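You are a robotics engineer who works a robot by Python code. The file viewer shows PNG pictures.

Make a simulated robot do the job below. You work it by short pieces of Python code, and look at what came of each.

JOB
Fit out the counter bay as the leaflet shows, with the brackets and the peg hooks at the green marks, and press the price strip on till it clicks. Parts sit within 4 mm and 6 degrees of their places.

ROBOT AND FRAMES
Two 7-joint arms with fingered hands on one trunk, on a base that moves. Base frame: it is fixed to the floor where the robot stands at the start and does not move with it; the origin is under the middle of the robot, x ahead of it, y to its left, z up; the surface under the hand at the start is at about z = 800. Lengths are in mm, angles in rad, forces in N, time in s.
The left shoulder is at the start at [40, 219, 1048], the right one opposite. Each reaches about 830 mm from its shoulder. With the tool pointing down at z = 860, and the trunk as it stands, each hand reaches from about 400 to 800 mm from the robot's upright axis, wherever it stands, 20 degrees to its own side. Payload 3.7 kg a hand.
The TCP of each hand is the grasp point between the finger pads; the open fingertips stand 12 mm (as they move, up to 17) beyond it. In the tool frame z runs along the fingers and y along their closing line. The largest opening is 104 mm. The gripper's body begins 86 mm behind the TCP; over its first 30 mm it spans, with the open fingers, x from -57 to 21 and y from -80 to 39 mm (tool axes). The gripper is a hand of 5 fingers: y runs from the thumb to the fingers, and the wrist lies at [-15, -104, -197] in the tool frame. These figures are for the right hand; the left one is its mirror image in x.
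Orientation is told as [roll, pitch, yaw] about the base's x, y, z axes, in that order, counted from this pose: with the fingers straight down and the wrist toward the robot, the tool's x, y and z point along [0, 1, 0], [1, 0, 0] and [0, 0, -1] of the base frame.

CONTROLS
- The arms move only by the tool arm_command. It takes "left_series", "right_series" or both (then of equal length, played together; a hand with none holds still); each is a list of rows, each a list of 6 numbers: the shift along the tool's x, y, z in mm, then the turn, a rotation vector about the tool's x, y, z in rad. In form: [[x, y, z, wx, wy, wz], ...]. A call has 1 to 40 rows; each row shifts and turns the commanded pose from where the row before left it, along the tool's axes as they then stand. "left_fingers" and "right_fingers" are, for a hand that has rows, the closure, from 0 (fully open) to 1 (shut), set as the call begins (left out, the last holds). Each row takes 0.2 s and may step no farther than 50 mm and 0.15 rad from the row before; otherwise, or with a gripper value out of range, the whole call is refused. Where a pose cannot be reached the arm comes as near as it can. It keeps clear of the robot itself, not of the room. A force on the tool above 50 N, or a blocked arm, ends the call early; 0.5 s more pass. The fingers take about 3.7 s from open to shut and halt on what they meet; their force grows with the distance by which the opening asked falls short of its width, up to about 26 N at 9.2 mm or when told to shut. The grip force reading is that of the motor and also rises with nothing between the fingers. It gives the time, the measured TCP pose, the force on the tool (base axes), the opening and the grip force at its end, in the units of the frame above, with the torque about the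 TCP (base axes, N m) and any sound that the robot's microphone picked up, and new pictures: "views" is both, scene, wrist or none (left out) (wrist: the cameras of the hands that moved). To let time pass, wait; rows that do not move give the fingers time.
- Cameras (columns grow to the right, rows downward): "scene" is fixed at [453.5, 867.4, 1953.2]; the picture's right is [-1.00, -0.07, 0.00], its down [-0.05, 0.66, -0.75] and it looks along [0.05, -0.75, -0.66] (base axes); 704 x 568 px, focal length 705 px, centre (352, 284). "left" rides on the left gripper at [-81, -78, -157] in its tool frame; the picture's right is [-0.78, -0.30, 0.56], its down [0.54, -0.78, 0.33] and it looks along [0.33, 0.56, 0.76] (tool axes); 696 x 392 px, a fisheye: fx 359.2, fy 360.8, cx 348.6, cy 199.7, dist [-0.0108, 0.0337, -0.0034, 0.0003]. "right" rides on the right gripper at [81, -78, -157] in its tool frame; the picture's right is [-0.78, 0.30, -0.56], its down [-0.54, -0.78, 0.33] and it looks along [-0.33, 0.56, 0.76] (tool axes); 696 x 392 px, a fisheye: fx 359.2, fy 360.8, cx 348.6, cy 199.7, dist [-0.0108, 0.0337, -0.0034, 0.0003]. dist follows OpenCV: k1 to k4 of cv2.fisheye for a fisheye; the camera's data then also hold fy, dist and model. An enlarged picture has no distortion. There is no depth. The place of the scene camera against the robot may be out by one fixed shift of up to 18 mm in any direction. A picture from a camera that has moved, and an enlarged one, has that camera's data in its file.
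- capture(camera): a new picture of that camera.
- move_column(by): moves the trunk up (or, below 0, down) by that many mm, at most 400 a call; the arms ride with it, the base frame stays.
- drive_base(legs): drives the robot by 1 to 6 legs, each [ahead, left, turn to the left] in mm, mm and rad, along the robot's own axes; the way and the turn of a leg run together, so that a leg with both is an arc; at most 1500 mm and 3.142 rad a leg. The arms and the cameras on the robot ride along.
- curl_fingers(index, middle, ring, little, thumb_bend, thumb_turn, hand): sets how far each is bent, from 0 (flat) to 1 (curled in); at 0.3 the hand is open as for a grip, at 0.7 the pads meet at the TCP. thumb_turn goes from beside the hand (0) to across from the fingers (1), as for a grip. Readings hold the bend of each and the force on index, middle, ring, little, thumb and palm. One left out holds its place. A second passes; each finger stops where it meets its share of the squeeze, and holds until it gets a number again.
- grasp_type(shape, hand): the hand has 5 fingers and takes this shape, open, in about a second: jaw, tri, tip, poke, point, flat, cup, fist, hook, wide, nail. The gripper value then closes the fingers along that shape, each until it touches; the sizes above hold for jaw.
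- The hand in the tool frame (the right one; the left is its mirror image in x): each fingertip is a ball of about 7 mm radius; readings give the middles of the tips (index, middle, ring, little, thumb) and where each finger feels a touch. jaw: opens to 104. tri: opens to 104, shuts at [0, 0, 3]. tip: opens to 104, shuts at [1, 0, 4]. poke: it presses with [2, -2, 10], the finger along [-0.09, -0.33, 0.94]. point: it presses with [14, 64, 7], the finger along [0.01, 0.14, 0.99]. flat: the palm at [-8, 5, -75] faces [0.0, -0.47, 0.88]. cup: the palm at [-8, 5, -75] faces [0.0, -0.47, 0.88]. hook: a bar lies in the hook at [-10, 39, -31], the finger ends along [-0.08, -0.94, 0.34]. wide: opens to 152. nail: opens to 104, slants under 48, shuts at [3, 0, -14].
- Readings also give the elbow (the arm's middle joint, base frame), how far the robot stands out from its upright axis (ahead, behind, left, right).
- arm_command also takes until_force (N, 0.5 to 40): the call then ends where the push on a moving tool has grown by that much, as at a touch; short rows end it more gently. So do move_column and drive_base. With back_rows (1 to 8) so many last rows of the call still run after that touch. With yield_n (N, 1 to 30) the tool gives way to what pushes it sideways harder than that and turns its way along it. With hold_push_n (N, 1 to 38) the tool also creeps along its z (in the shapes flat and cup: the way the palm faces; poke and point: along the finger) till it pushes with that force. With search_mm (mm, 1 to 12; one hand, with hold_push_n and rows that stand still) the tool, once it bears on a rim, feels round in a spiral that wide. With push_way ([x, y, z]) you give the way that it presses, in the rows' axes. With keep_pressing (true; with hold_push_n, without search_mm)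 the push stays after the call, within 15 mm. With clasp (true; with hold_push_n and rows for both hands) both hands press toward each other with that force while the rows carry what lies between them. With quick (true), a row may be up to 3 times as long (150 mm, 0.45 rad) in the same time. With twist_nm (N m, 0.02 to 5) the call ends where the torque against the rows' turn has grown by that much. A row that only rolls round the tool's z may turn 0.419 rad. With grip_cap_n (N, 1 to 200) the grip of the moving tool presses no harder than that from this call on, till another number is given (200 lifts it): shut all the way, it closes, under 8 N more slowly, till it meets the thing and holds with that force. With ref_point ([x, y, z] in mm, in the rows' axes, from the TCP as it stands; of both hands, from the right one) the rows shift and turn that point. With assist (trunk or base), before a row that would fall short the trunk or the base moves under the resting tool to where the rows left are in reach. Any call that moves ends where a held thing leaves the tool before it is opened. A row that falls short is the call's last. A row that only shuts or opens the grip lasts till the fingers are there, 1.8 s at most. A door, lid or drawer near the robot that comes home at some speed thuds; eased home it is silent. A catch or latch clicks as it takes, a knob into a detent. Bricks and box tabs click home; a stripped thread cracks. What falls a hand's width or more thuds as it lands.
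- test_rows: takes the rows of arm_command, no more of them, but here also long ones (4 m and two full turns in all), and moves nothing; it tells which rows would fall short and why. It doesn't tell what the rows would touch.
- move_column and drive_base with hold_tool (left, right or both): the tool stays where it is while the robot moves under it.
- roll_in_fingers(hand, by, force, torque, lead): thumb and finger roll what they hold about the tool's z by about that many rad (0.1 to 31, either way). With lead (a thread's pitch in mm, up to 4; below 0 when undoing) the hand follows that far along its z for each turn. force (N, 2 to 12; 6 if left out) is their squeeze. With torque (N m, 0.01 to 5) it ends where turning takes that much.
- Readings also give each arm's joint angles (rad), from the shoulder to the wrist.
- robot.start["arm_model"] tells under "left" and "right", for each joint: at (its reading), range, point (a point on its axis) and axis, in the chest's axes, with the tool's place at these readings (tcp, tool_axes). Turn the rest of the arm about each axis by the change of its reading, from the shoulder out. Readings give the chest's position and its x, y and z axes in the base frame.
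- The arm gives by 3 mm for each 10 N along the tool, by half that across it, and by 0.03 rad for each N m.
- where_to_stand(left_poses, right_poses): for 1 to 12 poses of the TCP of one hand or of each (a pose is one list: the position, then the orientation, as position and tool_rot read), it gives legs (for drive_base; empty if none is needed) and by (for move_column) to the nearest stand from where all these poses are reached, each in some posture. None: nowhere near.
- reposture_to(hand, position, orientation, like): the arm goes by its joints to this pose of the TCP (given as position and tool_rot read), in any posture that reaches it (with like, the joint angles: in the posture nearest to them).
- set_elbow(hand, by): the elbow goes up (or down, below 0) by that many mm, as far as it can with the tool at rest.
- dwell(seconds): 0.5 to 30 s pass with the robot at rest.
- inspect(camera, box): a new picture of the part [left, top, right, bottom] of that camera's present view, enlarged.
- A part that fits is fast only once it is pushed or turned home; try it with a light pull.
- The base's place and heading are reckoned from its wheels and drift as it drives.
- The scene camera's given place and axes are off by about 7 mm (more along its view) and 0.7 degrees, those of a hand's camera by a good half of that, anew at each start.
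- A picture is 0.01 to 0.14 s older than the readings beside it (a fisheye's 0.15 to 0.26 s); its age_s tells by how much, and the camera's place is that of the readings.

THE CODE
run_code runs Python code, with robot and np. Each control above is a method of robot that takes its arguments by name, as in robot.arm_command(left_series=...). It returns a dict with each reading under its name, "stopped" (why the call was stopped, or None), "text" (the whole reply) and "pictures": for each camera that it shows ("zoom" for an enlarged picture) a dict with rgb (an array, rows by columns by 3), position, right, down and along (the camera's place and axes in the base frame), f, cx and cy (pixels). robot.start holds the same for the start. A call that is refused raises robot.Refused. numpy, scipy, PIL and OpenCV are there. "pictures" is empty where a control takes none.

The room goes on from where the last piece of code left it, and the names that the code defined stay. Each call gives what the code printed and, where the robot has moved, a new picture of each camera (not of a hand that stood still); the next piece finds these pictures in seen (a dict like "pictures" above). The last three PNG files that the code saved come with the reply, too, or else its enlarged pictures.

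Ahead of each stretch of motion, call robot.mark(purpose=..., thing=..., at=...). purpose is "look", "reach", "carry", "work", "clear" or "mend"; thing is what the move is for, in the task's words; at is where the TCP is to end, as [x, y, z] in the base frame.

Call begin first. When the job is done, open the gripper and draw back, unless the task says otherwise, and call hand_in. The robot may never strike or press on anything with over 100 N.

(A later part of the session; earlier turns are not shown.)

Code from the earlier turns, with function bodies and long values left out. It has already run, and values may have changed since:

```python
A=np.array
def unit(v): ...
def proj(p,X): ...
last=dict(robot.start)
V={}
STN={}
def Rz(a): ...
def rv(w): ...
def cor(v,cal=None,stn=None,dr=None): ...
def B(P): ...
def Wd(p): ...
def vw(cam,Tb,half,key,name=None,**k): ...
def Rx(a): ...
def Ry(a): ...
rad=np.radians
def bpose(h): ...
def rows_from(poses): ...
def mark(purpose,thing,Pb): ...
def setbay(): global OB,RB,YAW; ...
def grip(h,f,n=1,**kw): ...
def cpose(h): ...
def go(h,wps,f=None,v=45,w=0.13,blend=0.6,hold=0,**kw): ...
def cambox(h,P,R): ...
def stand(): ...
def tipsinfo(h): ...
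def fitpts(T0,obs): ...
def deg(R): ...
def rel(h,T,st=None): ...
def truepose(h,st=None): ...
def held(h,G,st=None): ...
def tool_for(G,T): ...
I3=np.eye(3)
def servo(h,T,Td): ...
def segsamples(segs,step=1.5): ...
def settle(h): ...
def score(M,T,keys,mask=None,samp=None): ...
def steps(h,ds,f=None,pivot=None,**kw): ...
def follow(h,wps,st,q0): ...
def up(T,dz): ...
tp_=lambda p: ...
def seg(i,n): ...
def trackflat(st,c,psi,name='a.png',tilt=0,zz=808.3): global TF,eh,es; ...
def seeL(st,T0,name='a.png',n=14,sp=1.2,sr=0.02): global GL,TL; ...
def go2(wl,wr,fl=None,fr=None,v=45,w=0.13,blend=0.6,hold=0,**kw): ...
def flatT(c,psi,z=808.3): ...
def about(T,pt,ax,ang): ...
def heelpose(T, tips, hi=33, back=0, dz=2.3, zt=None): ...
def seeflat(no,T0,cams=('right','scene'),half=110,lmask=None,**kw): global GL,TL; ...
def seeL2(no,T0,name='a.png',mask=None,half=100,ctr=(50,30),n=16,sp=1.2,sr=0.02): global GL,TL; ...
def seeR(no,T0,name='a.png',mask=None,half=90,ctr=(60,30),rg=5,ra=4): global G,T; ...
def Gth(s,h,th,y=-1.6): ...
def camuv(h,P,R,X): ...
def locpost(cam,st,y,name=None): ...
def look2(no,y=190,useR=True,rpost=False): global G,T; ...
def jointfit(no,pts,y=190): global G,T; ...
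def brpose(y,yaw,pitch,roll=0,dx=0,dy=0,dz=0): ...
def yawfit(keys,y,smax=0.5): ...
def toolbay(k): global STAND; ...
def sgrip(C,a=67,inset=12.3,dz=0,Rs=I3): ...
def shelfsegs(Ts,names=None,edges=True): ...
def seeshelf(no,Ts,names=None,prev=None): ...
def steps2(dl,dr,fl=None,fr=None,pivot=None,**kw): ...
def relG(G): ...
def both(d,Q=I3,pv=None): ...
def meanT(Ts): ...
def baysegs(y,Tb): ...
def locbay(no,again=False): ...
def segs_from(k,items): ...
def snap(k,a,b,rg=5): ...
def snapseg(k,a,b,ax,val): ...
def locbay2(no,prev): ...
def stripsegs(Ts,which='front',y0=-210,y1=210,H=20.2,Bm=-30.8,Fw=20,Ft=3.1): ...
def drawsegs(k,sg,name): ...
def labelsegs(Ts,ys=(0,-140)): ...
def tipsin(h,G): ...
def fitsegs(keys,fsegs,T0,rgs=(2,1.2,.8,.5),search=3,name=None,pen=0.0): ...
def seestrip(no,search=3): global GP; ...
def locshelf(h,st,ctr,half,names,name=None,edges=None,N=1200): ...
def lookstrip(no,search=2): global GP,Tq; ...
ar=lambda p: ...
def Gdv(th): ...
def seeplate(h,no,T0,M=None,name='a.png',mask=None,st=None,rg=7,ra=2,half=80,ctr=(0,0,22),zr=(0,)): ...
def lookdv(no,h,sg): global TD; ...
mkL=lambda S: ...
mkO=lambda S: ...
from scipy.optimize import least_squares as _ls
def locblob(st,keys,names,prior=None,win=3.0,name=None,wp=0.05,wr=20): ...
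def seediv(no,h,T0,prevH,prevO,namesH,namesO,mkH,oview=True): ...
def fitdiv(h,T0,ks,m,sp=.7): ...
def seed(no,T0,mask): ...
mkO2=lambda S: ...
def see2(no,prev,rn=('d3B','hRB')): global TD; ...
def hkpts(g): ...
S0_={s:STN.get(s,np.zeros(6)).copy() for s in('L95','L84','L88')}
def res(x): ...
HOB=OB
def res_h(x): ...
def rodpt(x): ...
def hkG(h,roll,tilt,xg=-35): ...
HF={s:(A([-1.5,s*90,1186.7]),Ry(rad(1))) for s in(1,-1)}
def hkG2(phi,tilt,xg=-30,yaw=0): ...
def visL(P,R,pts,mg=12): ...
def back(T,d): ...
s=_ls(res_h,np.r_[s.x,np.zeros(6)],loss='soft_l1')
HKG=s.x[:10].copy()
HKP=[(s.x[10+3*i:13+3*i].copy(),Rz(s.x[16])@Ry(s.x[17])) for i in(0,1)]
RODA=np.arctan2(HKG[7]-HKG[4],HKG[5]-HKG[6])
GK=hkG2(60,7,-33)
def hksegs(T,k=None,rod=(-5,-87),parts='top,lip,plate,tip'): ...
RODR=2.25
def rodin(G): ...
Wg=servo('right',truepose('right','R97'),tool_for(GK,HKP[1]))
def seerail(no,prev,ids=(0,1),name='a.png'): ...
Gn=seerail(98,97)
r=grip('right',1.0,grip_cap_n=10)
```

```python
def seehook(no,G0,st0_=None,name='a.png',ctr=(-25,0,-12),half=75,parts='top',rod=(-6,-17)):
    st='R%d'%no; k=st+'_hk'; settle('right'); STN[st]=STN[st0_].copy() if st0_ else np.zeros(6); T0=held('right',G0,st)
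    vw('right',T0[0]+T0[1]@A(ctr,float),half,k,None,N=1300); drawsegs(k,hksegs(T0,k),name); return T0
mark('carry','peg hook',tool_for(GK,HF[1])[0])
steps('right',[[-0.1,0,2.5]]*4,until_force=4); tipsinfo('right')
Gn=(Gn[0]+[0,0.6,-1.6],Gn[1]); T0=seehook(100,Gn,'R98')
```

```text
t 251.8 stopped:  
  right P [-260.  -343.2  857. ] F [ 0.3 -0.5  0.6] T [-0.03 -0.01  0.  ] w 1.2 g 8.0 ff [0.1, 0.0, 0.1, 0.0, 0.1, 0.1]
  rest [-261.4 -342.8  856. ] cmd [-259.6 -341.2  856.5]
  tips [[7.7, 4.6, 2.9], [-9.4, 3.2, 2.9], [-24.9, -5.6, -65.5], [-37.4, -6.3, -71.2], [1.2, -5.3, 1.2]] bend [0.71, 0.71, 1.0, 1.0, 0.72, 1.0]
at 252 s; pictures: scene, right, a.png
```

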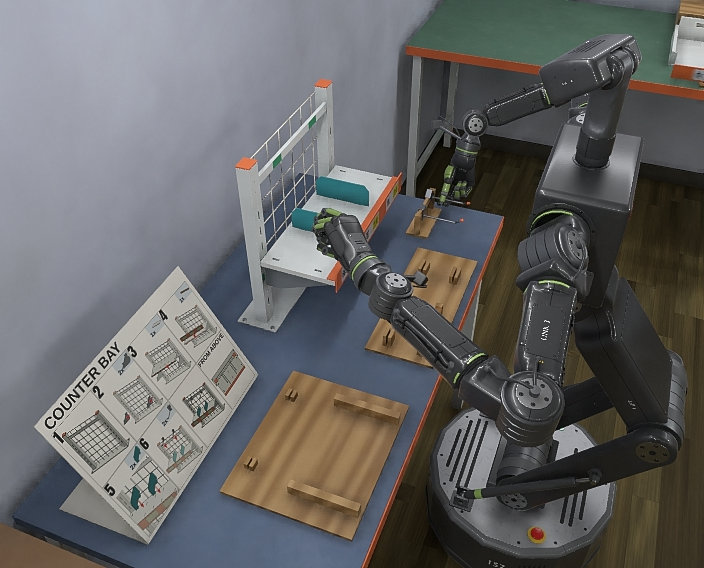

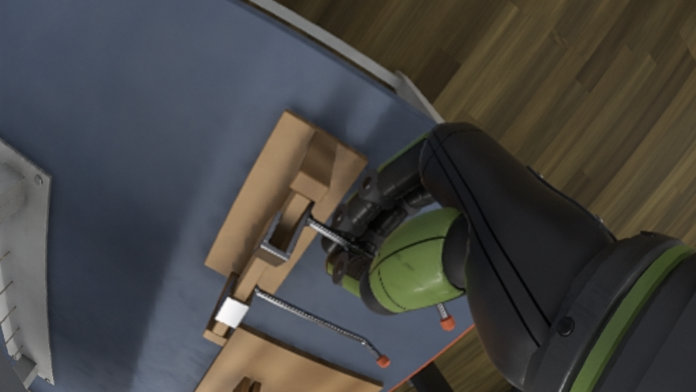

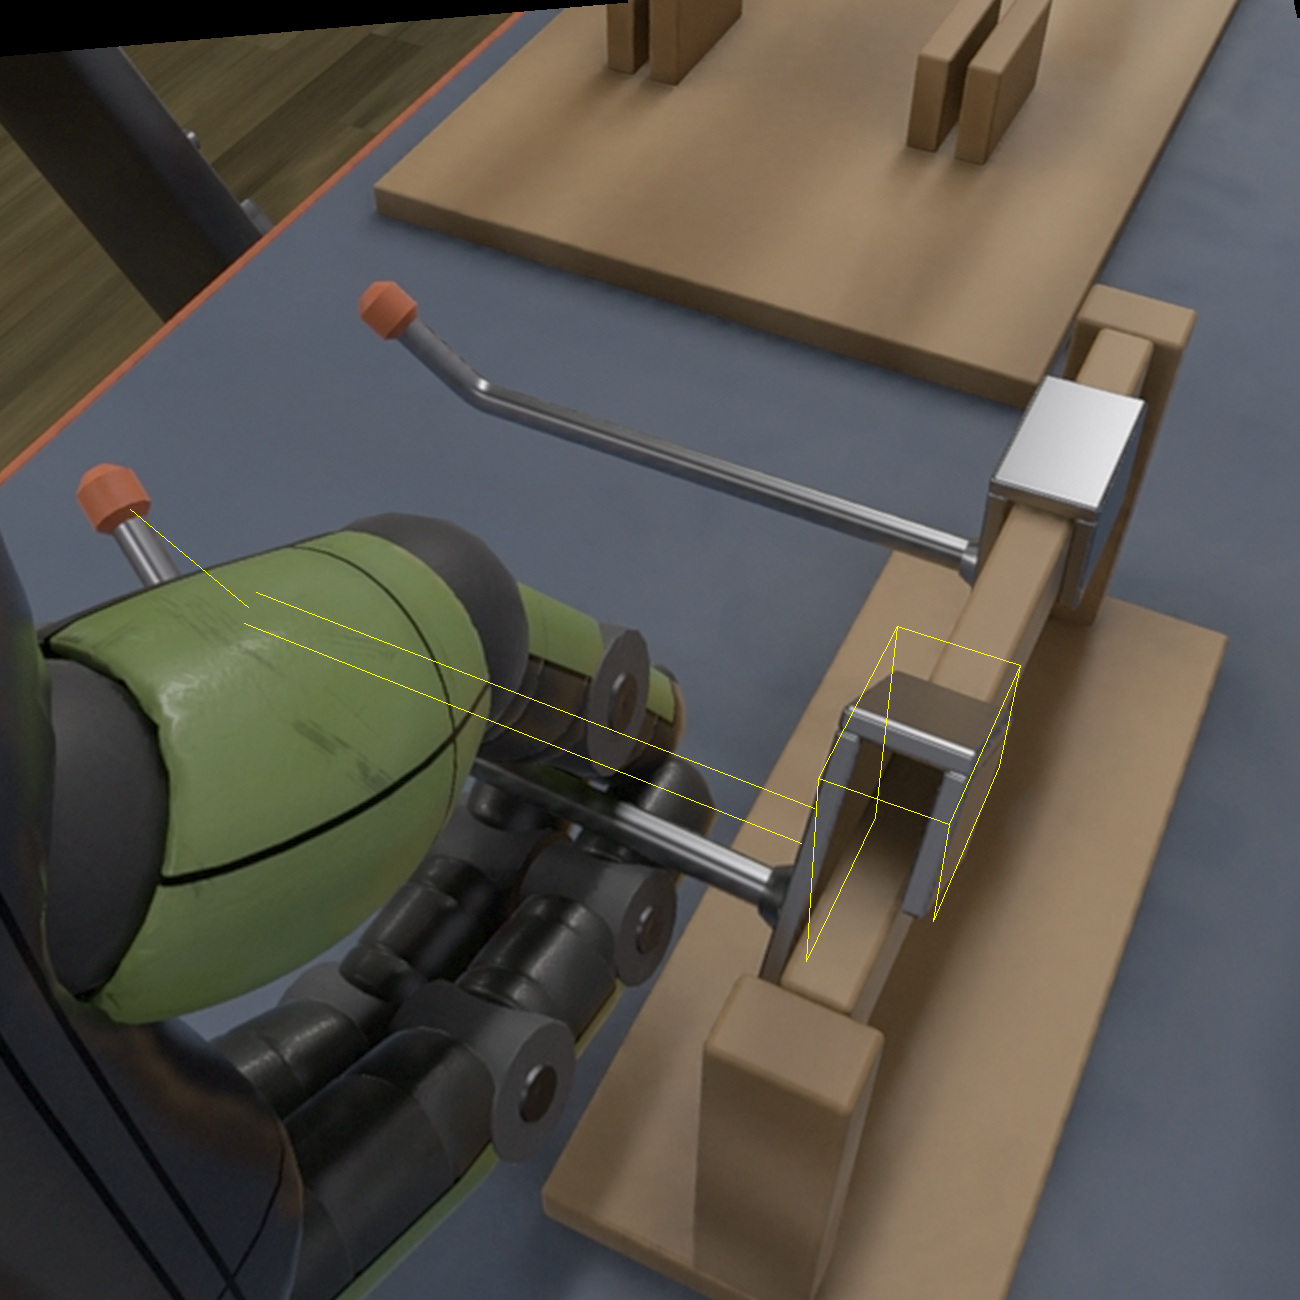

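```python
pp=hkpts(HKG); k='R100_hk'
Tn=fitpts(HKP[0],[(k,pp[n],uv) for n,uv in dict(fl=(1048,376),bl=(1144,401),fr=(994,479),br=(1099,509),lipr=(1078,608),cone=(962,557),bend=(478,396),tip=(388,310)).items()]); print(Tn[0]-HKP[0][0],deg(Tn[1]@HKP[0][1].T))
Tk=fitpts((HKP[1][0]+[0,0,5],Rx(rad(-28))@HKP[1][1]),[(k,pp[n],uv) for n,uv in dict(fr=(845,704),br=(977,750),fl=(893,672),bl=(1005,707),lipr=(924,916),cone=(770,889),tip=(113,498)).items()])
print(Tk[0],deg(Tk[1]@HKP[1][1].T),Tk[0]+Tk[1]@rodpt(-33),Tk[0]+Tk[1]@[7,12,-2.5]); rodin(rel('right',Tk,'R100'))
k='R99_hk'
Tn=fitpts(HKP[0],[(k,pp[n],uv) for n,uv in dict(fl=(1018,373),bl=(1122,395),fr=(966,476),br=(1078,503),lipr=(1060,607),cone=(940,561),bend=(427,413),tip=(329,324)).items()]); print(Tn[0]-HKP[0][0],deg(Tn[1]@HKP[0][1].T))
Tk9=fitpts(HKP[1],[(k,pp[n],uv) for n,uv in dict(fl=(865,685),bl=(991,721),fr=(790,845),br=(926,888),lipr=(913,988),cone=(781,897),tip=(64,576)).items()]); print(Tk9[0]-HKP[1][0],deg(Tk9[1]@HKP[1][1].T)); rodin(rel('right',Tk9,'R99') if 0 else (lambda P,R:(R.T@(Tk9[0]-P),R.T@Tk9[1]))(truepose('right','R99')[0]+[1.3,1,-11.7],truepose('right','R99')[1]))
```

```text
pt res [3.3 3.4 1.4 1.4 2.  3.  1.8 2.8]
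[-1.317 -1.767  3.31 ] [-0.79  0.33  0.06]
pt res [0.5 1.8 1.5 8.1 4.7 4.7 1.6]
[-229.778 -337.742  882.439] [-37.76   2.01  -1.39] [-262.576 -352.829  862.13 ] [-222.568 -329.847  873.222]
rod in tool [array([ 9. ,  1.7, -9. ]), array([  0. ,   1.4, -10. ]), array([ -8.5,   1.1, -10.9])] xg -32.6 rot [-37.65   1.89   0.35]
pt res [2.3 0.4 0.8 1.6 2.3 0.7 2.7 1.3]
[-0.483 -0.139  0.242] [-0.08  0.42  0.13]
pt res [0.2 1.9 2.  1.  2.6 3.3 1.1]
[-0.161 -2.909  1.47 ] [-0.25  0.81  0.24]
rod in tool [array([ 9. , -1.1,  0.8]), array([ 0. , -1.2, -0.4]), array([-8.5, -1.3, -1.5])] xg -32.1 rot [-0.1   0.83  0.16]
at 252 s; pictures: none, as the robot has not moved
```

```python
def hkG2(phi,tilt,xg=-30,yz=(0.3,3.9)):
    R=Ry(RODA)@Rx(rad(phi))@A([[1,0,0],[0,-1,0],[0,0,-1.]]).T@Ry(rad(tilt))
    P=rodpt(xg)-R@[0,yz[0],yz[1]]
    return (-R.T@P,R.T)
GK=hkG2(60,2.5,-34); HF={s:(A([-1.5,s*90,1186.7]),Ry(rad(-0.5))) for s in(1,-1)}
a=tool_for(GK,HKP[1]); b=tool_for(GK,HF[1])
pr2=[a,up(a,40),(A([-255,-320,1050.]),a[1]),(A([-150,-150,1170.]),b[1]),(b[0]+[-25,0,22],b[1]),up(b,22),b]
o=follow('right',pr2,A(stand())+[0,0,0,57],last['right_joint angles']); print([(round(a_,3),round(b_,2)) for a_,b_,c,d in o])
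Wg=(a[0]+[0.4,1.2,1.0],a[1]); print(Wg[0])
mark('mend','peg hook',Wg[0]); go('right',[Wg],f=0.8,v=2.2,w=0.02)
settle('right'); STN['R101']=STN['R98'].copy(); k='R101_hk'; vw('right',HKP[1][0]+[-28,15,-20],80,k,None,N=1300); drawsegs(k,hksegs(HKP[0],k)+hksegs(HKP[1],k),'a.png')
vw('scene',[-262,-340,850],70,'S101_hk','b.png',N=1000); tipsinfo('right')
```

```text
[(np.float64(0.0), np.float64(0.78)), (np.float64(0.0), np.float64(0.71)), (np.float64(0.0), np.float64(0.55)), (np.float64(0.0), np.float64(0.42)), (np.float64(0.0), np.float64(0.42)), (np.float64(0.0), np.float64(0.3)), (np.float64(0.0), np.float64(0.33))]
[-260.899 -341.162  849.167]
t 253.5 stopped:  
  right P [-261.  -342.   849.6] F [-0.3  0.6  0. ] T [ 0.    0.02 -0.01] w 20.2 g 0.1 ff [0.1, 0.0, 0.0, 0.0, 0.1, 0.0]
  rows 6 rest [-262.3 -342.2  849.1] err [-1.4 -1.  -0. ] [-2. -3. -5.]
  tips [[8.5, 16.9, 4.2], [-8.7, 18.5, 3.7], [-25.1, -7.0, -54.6], [-36.3, -7.8, -62.3], [-0.1, -17.2, 2.7]] bend [0.62, 0.62, 0.95, 0.96, 0.62, 1.0]
at 253 s; pictures: scene, right, a.png, b.png
```

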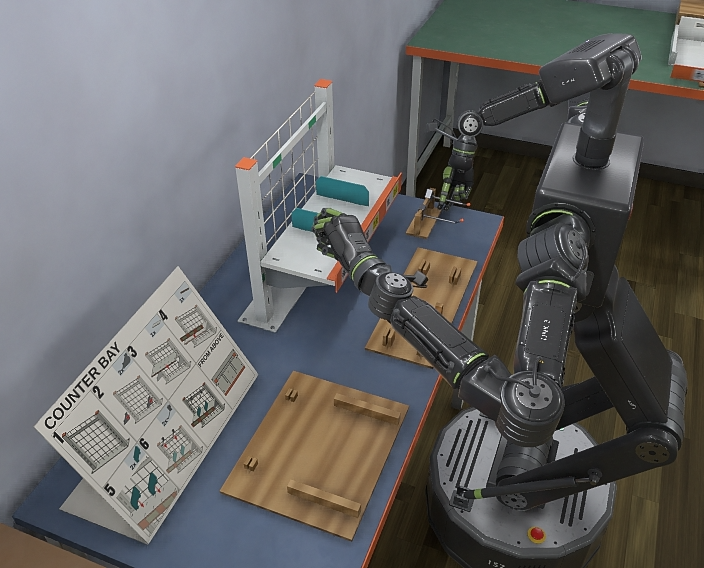

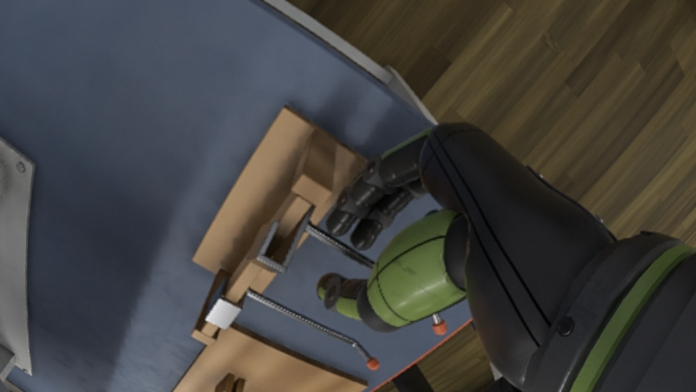

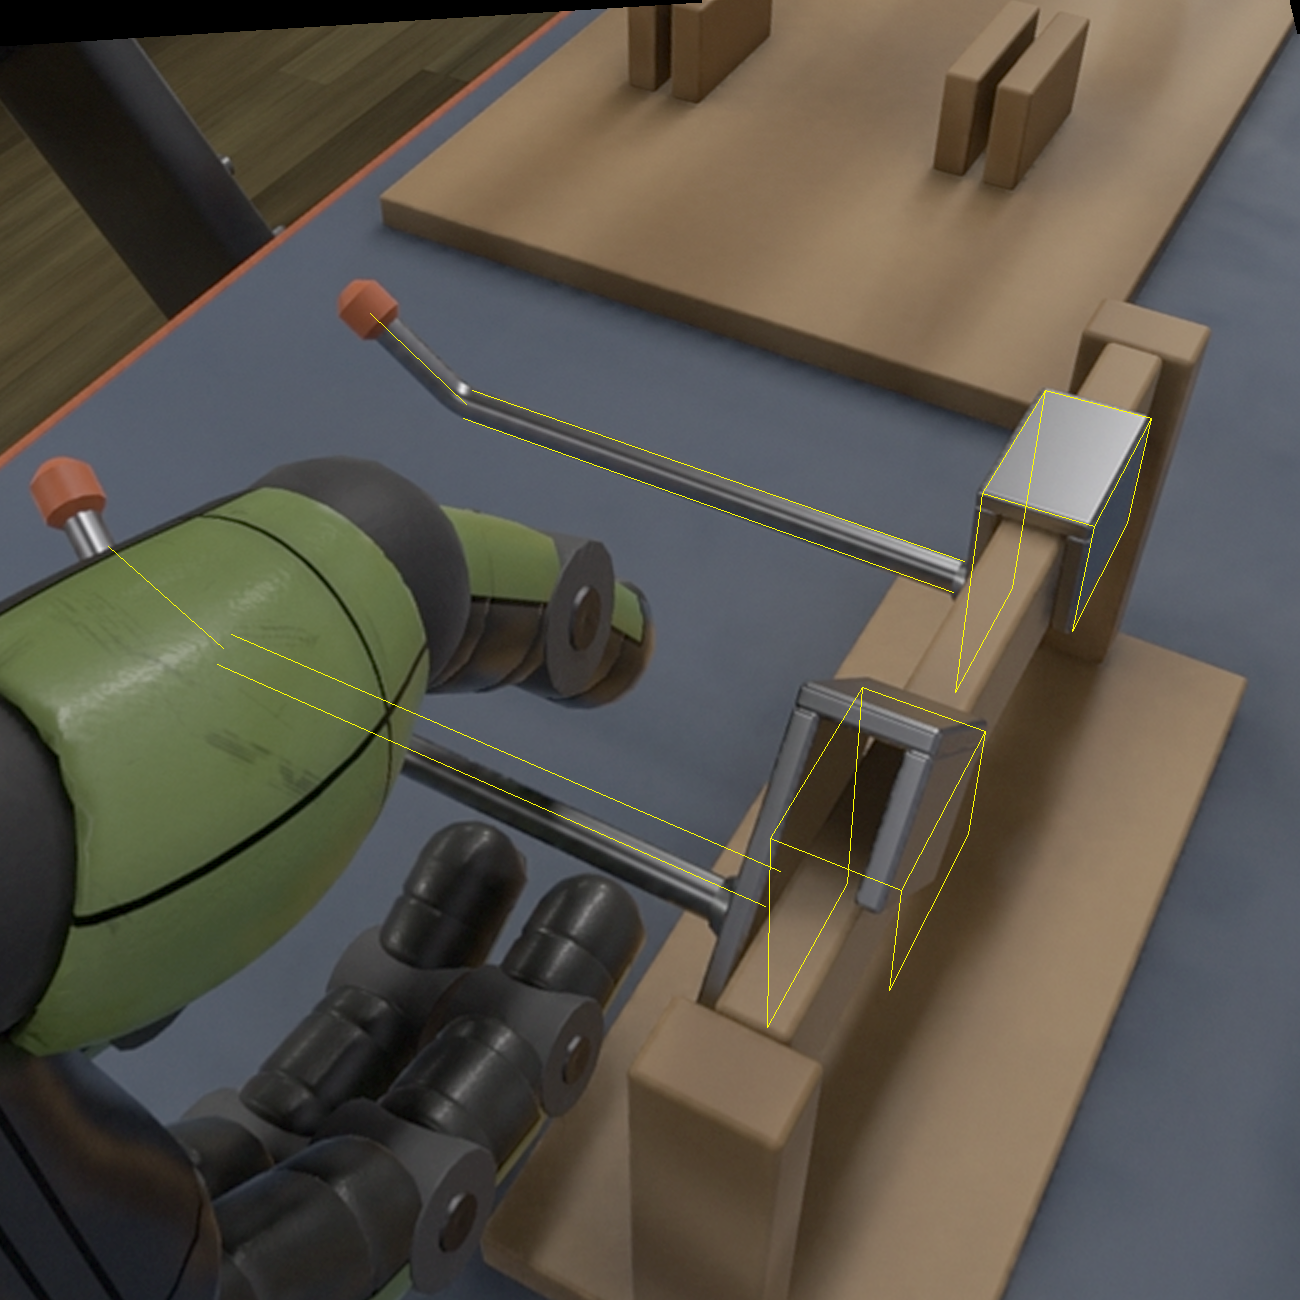

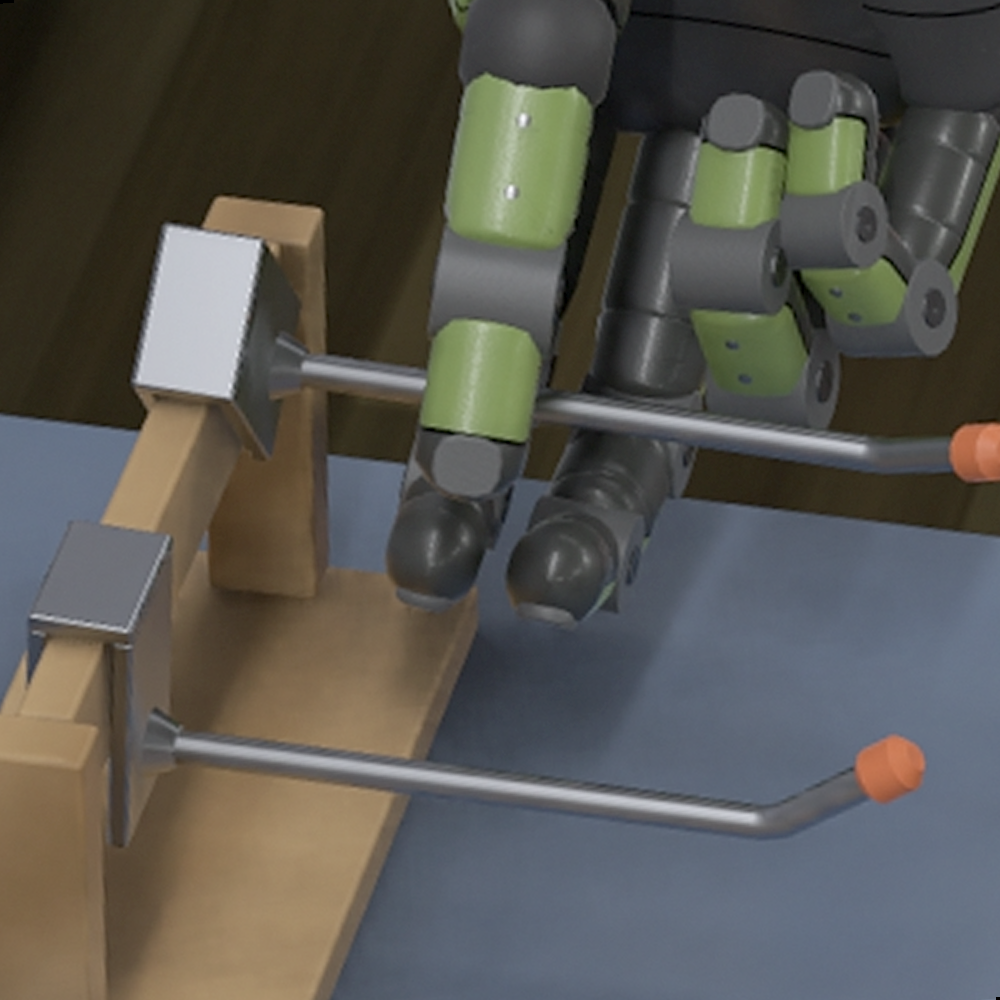

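```python
TIPC=[A([8.7,17.4,4.0]),A([-8.7,17.6,3.9])]
def hkfit(T0,obs,ref,tips=None,tipc=None,rst=None,sst=None):
    """obs/ref: {key:{name:uv}} ; ref: (pose,{key:{name:uv}}) ; tips: (scenekey,[uv,uv])"""
    pp=hkpts(HKG); s0={s:STN.get(s,np.zeros(6)).copy() for s in(rst,sst) if s}
    def f(x):
        r=[]
        for j,s in enumerate(s0):
            STN[s]=s0[s]+x[6+6*j:12+6*j]; r+=list(x[6+6*j:9+6*j]/3)+list(x[9+6*j:12+6*j]/(.004 if s==rst else .0005))
        T=(T0[0]+x[:3],rv(x[3:6])@T0[1])
        for T_,ob in[(T,obs)]+([ref] if ref else []):
            for k,o in ob.items():
                v=cor(V[k])
                for n,uv in o.items(): r+=list((proj(v,Wd(T_[0]+T_[1]@A(pp[n] if isinstance(n,str) else n,float)))-uv)/1.5)
        if tips:
            P,R=truepose('right',rst)
            for c,uv in zip(tipc or TIPC,tips[1]): r+=list((proj(cor(V[tips[0]]),Wd(P+R@c))-uv)/2)
        return A(r)
    s=_ls(f,np.zeros(6+6*len(s0)),loss='soft_l1',x_scale=[1,1,1,.005,.005,.005]*(1+len(s0))); r=f(s.x); print('res max %.1f sd %.2f'%(np.abs(r).max(),r.std()),'last',r[-4:].round(1),{k:STN[k].round(3) for k in s0})
    return T0[0]+s.x[:3],rv(s.x[3:6])@T0[1]
ob1={'R101_hk':dict(fr=(802,682),br=(940,731),fl=(862,678),bl=(988,724),lipr=(880,913),cone=(716,903),tip=(68,492)),
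     'S101_hk':dict(fl=(233,395),bl=(134,381),br=(163,223),fr=(263,238),dl=(268,458),cone=(303,368),bend=(876,455),tip=(980,452))}
rf1=(HKP[0],{'R101_hk':dict(fl=(1043,390),bl=(1151,418),fr=(979,493),br=(1093,526),lipr=(1072,632),cone=(957,576),bend=(461,401),tip=(368,309)),
     'S101_hk':dict(fl=(133,635),bl=(29,618),br=(70,519),fr=(173,534),dl=(126,846),cone=(177,745),bend=(765,823),tip=(890,768))})
for tp in(None,('S101_hk',[(435,555),(556,568)])):
    STN['R101']=STN['R98'].copy(); STN['S101']=np.zeros(6)
    Tk=hkfit((HKP[1][0]+[0,0,8],Rx(rad(-50))@HKP[1][1]),ob1,rf1,tp,rst='R101',sst='S101')
    print(Tk[0],deg(Tk[1]@HKP[1][1].T),Tk[0]+Tk[1]@rodpt(-34)); rodin(rel('right',Tk,'R101'))
    P_,R_=truepose('right','R101'); print([proj(cor(V[k]),Wd(P_+R_@c)).round(0) for k in('R101_hk','S101_hk') for c in TIPC])
def circ(k,c,r):
    v=cor(V[k]); t=np.linspace(0,2*np.pi,25); p=c+r*(np.outer(np.cos(t),RB.T@v['right'])+np.outer(np.sin(t),RB.T@v['down'])); return list(zip(p[:-1],p[1:]))
for k,n in(('R101_hk','a.png'),('S101_hk','b.png')): drawsegs(k,hksegs(HKP[0],k)+hksegs(Tk,k)+sum([circ(k,P_+R_@c,7) for c in TIPC+[A([0.2,-17.4,2.6])]],[]),n)
```

```text
res max 5.7 sd 1.75 last [ 5.7 -1.   2.8  0.4] {'R101': array([ 3.551, -0.041, -0.659,  0.008,  0.004,  0.012]), 'S101': array([ 0., -0.,  0.,  0., -0.,  0.])}
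[-227.689 -333.918  879.878] [-42.54   0.15  -1.81] [-260.787 -350.817  859.885]
rod in tool [array([  9. ,  -4.2, -13.4]), array([  0. ,  -4.2, -13.5]), array([ -8.5,  -4.3, -13.6])] xg -34.8 rot [-42.85  -0.04  -0.2 ]
[array([584., 931.]), array([470., 875.]), array([442., 567.]), array([561., 587.])]
res max 5.7 sd 1.92 last [2.7 1.2 1.9 5. ] {'R101': array([ 3.111, -0.518,  0.729,  0.004,  0.001,  0.011]), 'S101': array([-0., -0., -0., -0.,  0., -0.])}
[-227.708 -333.963  879.858] [-42.52   0.12  -1.7 ] [-260.774 -350.922  859.863]
rod in tool [array([  9. ,  -3.7, -12.3]), array([  0. ,  -3.8, -12.4]), array([ -8.5,  -3.8, -12.6])] xg -34.4 rot [-42.68   0.09   0.04]
[array([584., 931.]), array([470., 875.]), array([440., 557.]), array([560., 578.])]
at 253 s; pictures: a.png, b.png
```

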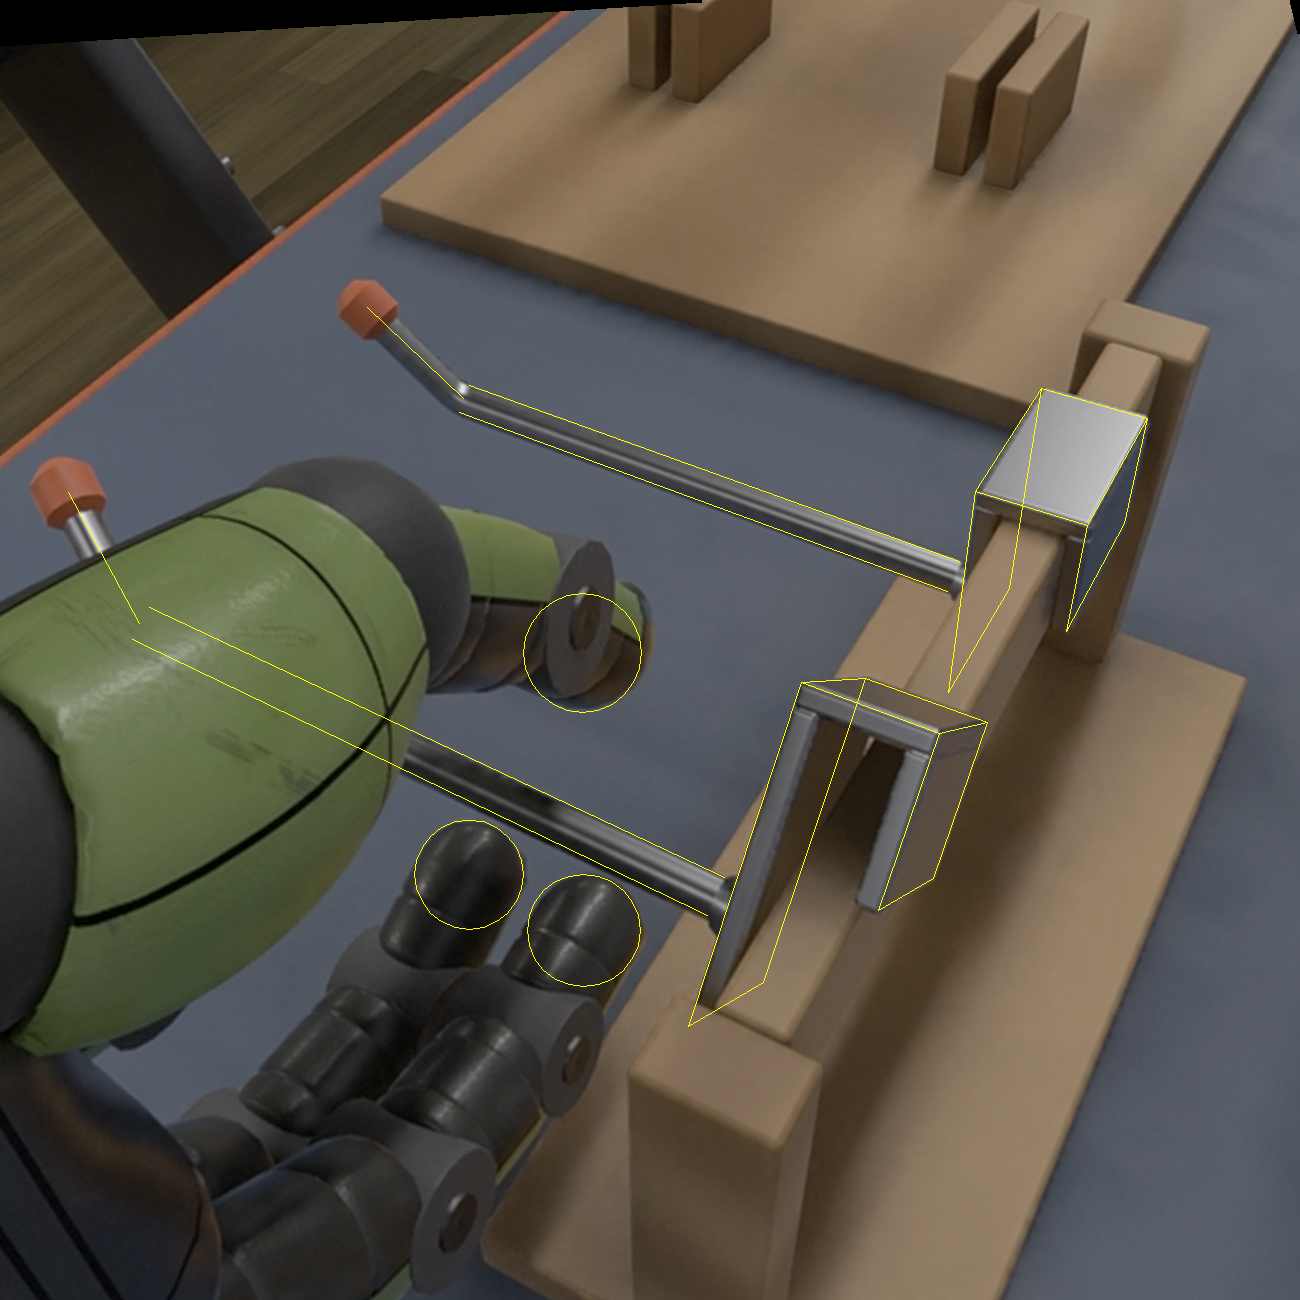

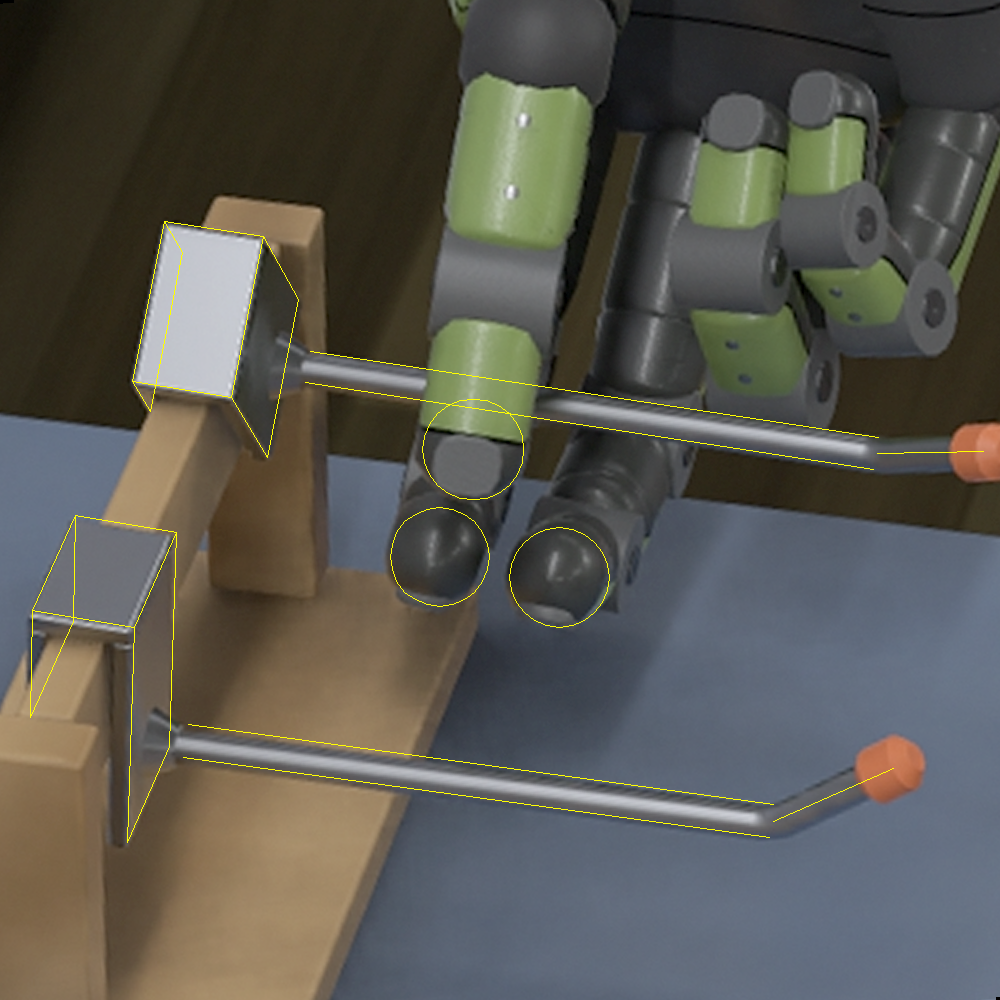

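```python
def hkfit(T0,obs,ref,tips=None,tipc=None,rst=None,sk=None,fix=False):
    pp=hkpts(HKG); s0=STN.get(rst,np.zeros(6)).copy(); c0=V[sk].setdefault('c0',(V[sk]['cx'],V[sk]['cy'])) if sk else None
    def f(x):
        STN[rst]=s0+x[6:12]; r=list(x[6:9]/3)+list(x[9:12]/.004)+list(x[12:]/20)+list(x[:6]*(1000 if fix else 0))
        if sk: V[sk]['cx'],V[sk]['cy']=c0[0]+x[12],c0[1]+x[13]
        T=(T0[0]+x[:3],rv(x[3:6])@T0[1])
        for T_,ob in[(T,obs)]+([ref] if ref else []):
            for k,o in ob.items():
                v=cor(V[k])
                for n,uv in o.items(): r+=list((proj(v,Wd(T_[0]+T_[1]@A(pp[n] if isinstance(n,str) else n,float)))-uv)/1.5)
        if tips:
            P,R=truepose('right',rst)
            for c,uv in zip(tipc or TIPC,tips): r+=list((proj(cor(V[sk]),Wd(P+R@c))-uv)/2)
        return A(r)
    s=_ls(f,np.zeros(14),loss='soft_l1',x_scale=[1,1,1,.005,.005,.005]*2+[5,5]); r=f(s.x); print('res max %.1f sd %.2f'%(np.abs(r).max(),r.std()),'last',r[-4:].round(1),STN[rst].round(3),s.x[12:].round(1))
    return T0[0]+s.x[:3],rv(s.x[3:6])@T0[1]
for tp in(None,[(435,555),(556,570)]):
    STN['R101']=STN['R98'].copy()
    Tk=hkfit((HKP[1][0]+[0,0,8],Rx(rad(-50))@HKP[1][1]),ob1,rf1,tp,rst='R101',sk='S101_hk')
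    print(Tk[0],deg(Tk[1]@HKP[1][1].T),Tk[0]+Tk[1]@rodpt(-34)); rodin(rel('right',Tk,'R101'))
GK=hkG2(66,2.5,-33,(-0.8,3.9)); a=tool_for(GK,Tk); b=tool_for(GK,HF[1]); print(cambox('right',*b).min(0).round(0),cambox('right',*b).max(0).round(0))
Wg=servo('right',truepose('right','R101'),a); print(Wg[0])
o=follow('right',[Wg,up(Wg,30)],stand(),last['right_joint angles']); print([(round(a_,3),round(b_,2),d.round(0)) for a_,b_,c,d in o])
r=robot.test_rows(right_series=rows_from([bpose('right'),Wg,up(Wg,30)])); print(r['text'])
def look2(no,prev,Ts,ctr):
    settle('right'); st='R%d'%no; STN[st]=STN['R%d'%prev].copy(); k=st+'_hk'; vw('right',ctr,80,k,None,N=1300); sk='S%d_hk'%no; vw('scene',ctr+[-5,-5,0],75,sk,None,N=1070)
    P_,R_=truepose('right',st); tc=[A(last['right_fingertips'][i]) for i in(0,1,4)] if last['right_width']<15 else TIPC+[A([0.2,-17.4,2.6])]
    for k_,n in((k,'a.png'),(sk,'b.png')): drawsegs(k_,sum([hksegs(T_,k_) for T_ in Ts],[])+sum([circ(k_,P_+R_@c,7) for c in tc],[]),n)
if r['text'].startswith('every'):
    go('right',[Wg],v=5,w=0.1); look2(102,101,[HKP[0],Tk],HKP[1][0]+[-28,15,-15])
```

```text
res max 2.7 sd 1.12 last [ 2.5  1.  -0.5  2.3] [ 1.965 -0.339  0.291  0.005  0.001  0.006] [-4.8  2.9]
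[-228.171 -334.346  880.153] [-42.62   0.25  -1.94] [-261.33  -351.187  860.212]
rod in tool [array([  9. ,  -4. , -13.2]), array([  0. ,  -4.1, -13.3]), array([ -8.5,  -4.1, -13.5])] xg -34.6 rot [-42.83   0.12   0.09]
res max 3.5 sd 1.26 last [1.8 0.5 0.9 3.5] [ 1.502 -0.846  1.415  0.003 -0.001  0.004] [-5.4  2.7]
[-228.239 -334.403  880.105] [-42.58   0.26  -1.89] [-261.395 -351.254  860.167]
rod in tool [array([  9. ,  -3.6, -12.1]), array([ -0. ,  -3.7, -12.3]), array([ -8.5,  -3.8, -12.5])] xg -34.3 rot [-42.69   0.24   0.26]
[  23.  -59. 1292.] [  69.  -10. 1334.]
[-260.6   -353.514  861.352]
[(np.float64(0.0), np.float64(0.4), array([-492., -535., 1144.])), (np.float64(0.0), np.float64(0.38), array([-497., -537., 1149.]))]
every row is in reach
right fingertips at the last pose, as now bent (base frame): [[326.0, -772.0, 883.0], [308.0, -766.0, 881.0], [290.0, -760.0, 944.0], [279.0, -758.0, 951.0], [327.0, -739.0, 897.0]]
t 256.1 stopped:  
  right P [-260.4 -353.8  862. ] F [-0.3  0.1 -0.5] T [ 0.02 -0.   -0.01] w 20.2 g 0.0 ff [0.0, 0.0, 0.0, 0.0, 0.0, 0.0]
  rows 9 rest [-260.5 -354.3  861.2] err [ 0.1 -0.8 -0.1] [ 2. -2.  1.]
at 256 s; pictures: scene, right, a.png, b.png
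```

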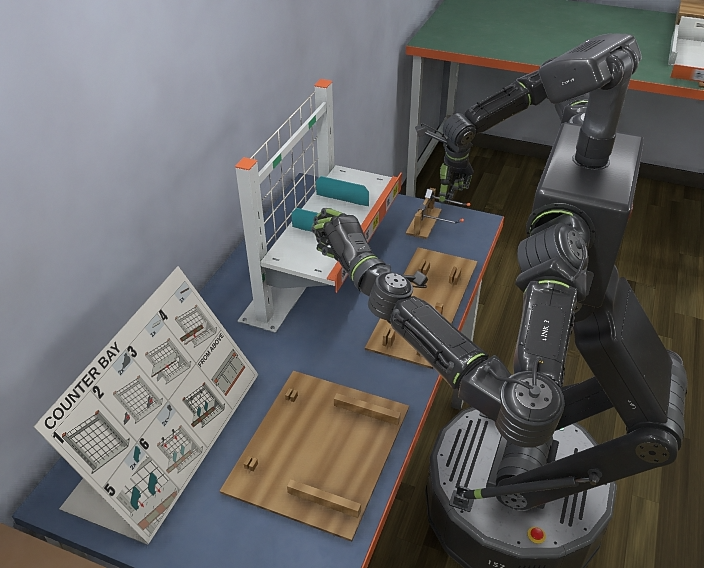

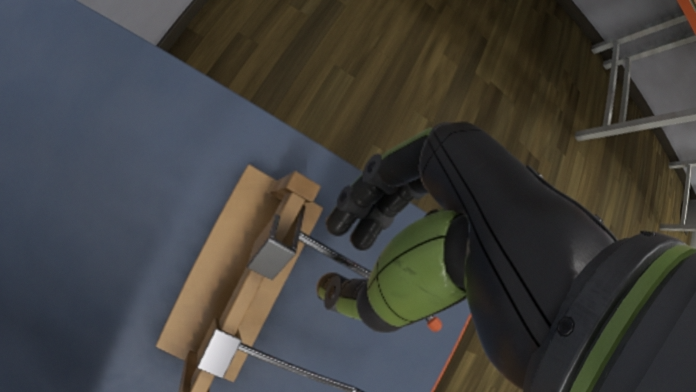

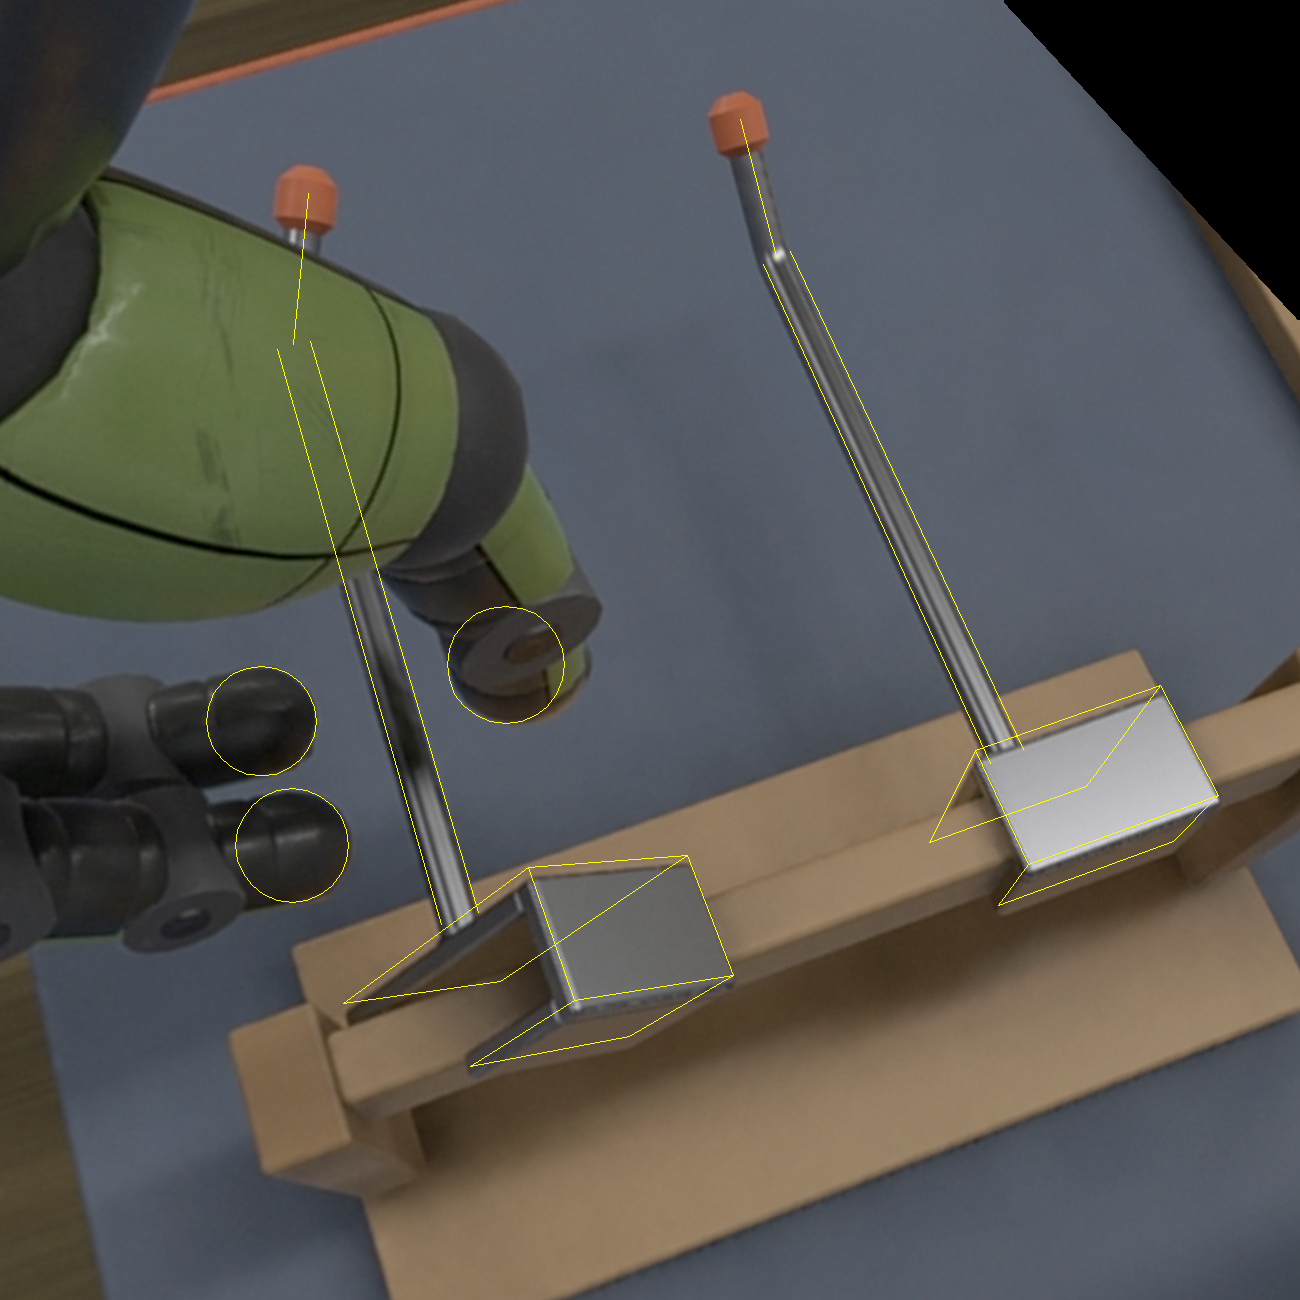

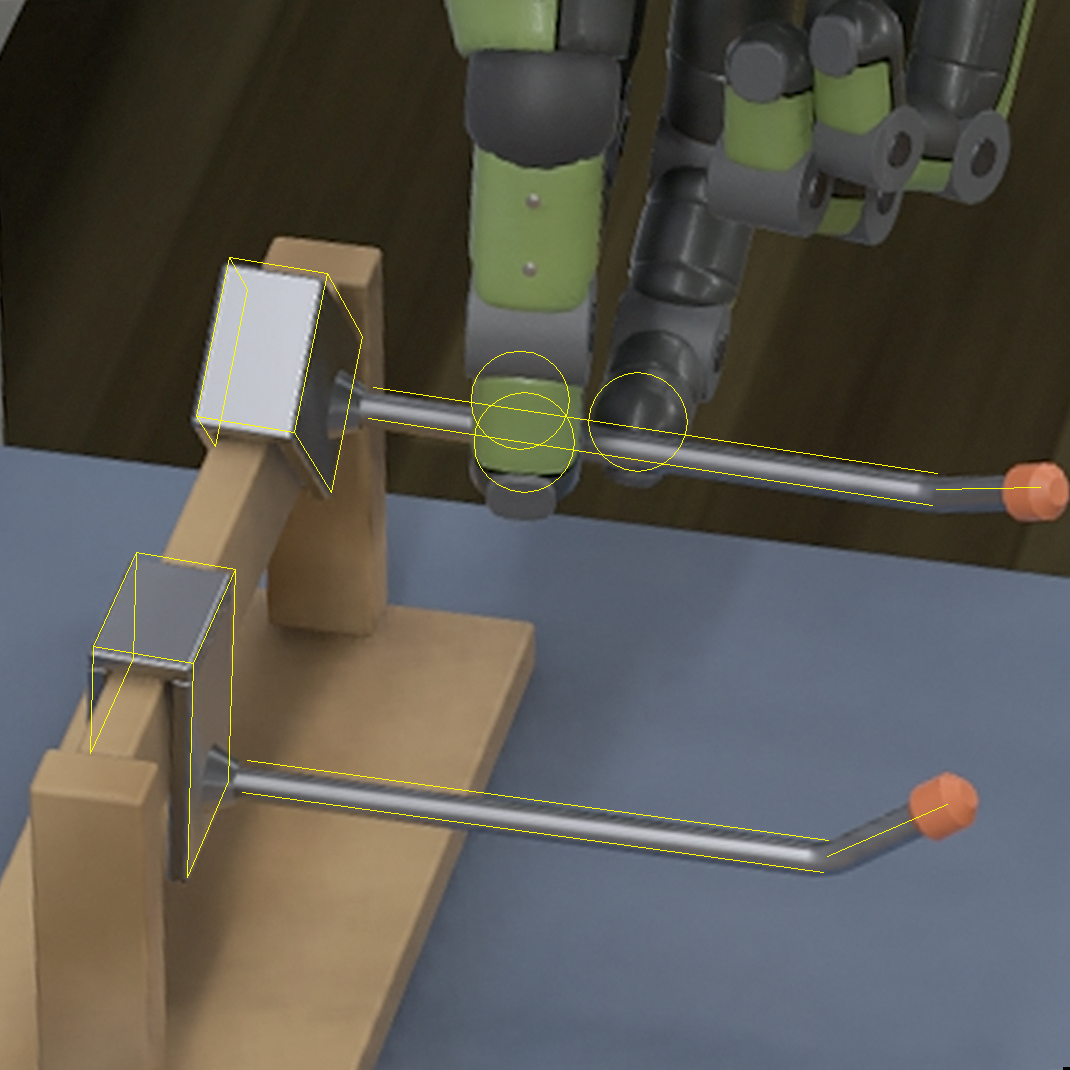

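```python
ob2={'R102_hk':dict(fr=(524,880),fl=(685,868),bl=(733,980),br=(574,1008),lipr=(468,1074),tip=(306,200)),
     'S102_hk':dict(fl=(292,435),bl=(194,421),br=(224,263),fr=(322,278),dl=(328,497),cone=(363,406),bend=(930,493),tip=(1035,492))}
rf2=(HKP[0],{'R102_hk':dict(fl=(1158,696),bl=(1219,805),br=(1028,871),fr=(974,757),bend=(776,259),tip=(738,124)),
     'S102_hk':dict(fl=(190,668),bl=(89,653),br=(130,556),fr=(231,572),dl=(184,881),cone=(236,780),bend=(820,858),tip=(944,805))})
for tp in(None,[(637,429)]):
    STN['R102']=STN['R101'].copy()
    Tk2=hkfit(Tk,ob2,rf2,tp,tipc=TIPC[1:],rst='R102',sk='S102_hk')
    print(Tk2[0],deg(Tk2[1]@HKP[1][1].T),Tk2[0]+Tk2[1]@rodpt(-34)); rodin(rel('right',Tk2,'R102'))
vw('scene',Tk2[0]+Tk2[1]@rodpt(-38),28,'S102_z','a.png',N=900)
```

```text
res max 3.5 sd 0.99 last [ 1.9  1.2 -1.   1.6] [ 0.811 -0.105  1.638  0.002 -0.002  0.005] [-5.2  2.6]
[-228.283 -334.412  879.935] [-42.63   0.21  -1.82] [-261.407 -351.327  859.999]
rod in tool [array([ 9. , -1.3,  3.9]), array([-0. , -1.3,  3.5]), array([-8.5, -1.4,  3.2])] xg -31.7 rot [-0.26  0.09 -0.07]
res max 3.5 sd 0.98 last [-1.   1.6  0.  -0.3] [ 0.889 -0.144  1.392  0.003 -0.002  0.005] [-5.2  2.6]
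[-228.284 -334.356  879.966] [-42.65   0.18  -1.82] [-261.396 -351.286  860.022]
rod in tool [array([ 9. , -1.4,  3.7]), array([-0. , -1.4,  3.3]), array([-8.5, -1.4,  3. ])] xg -31.7 rot [-0.31  0.04 -0.11]
at 256 s; pictures: a.png
```

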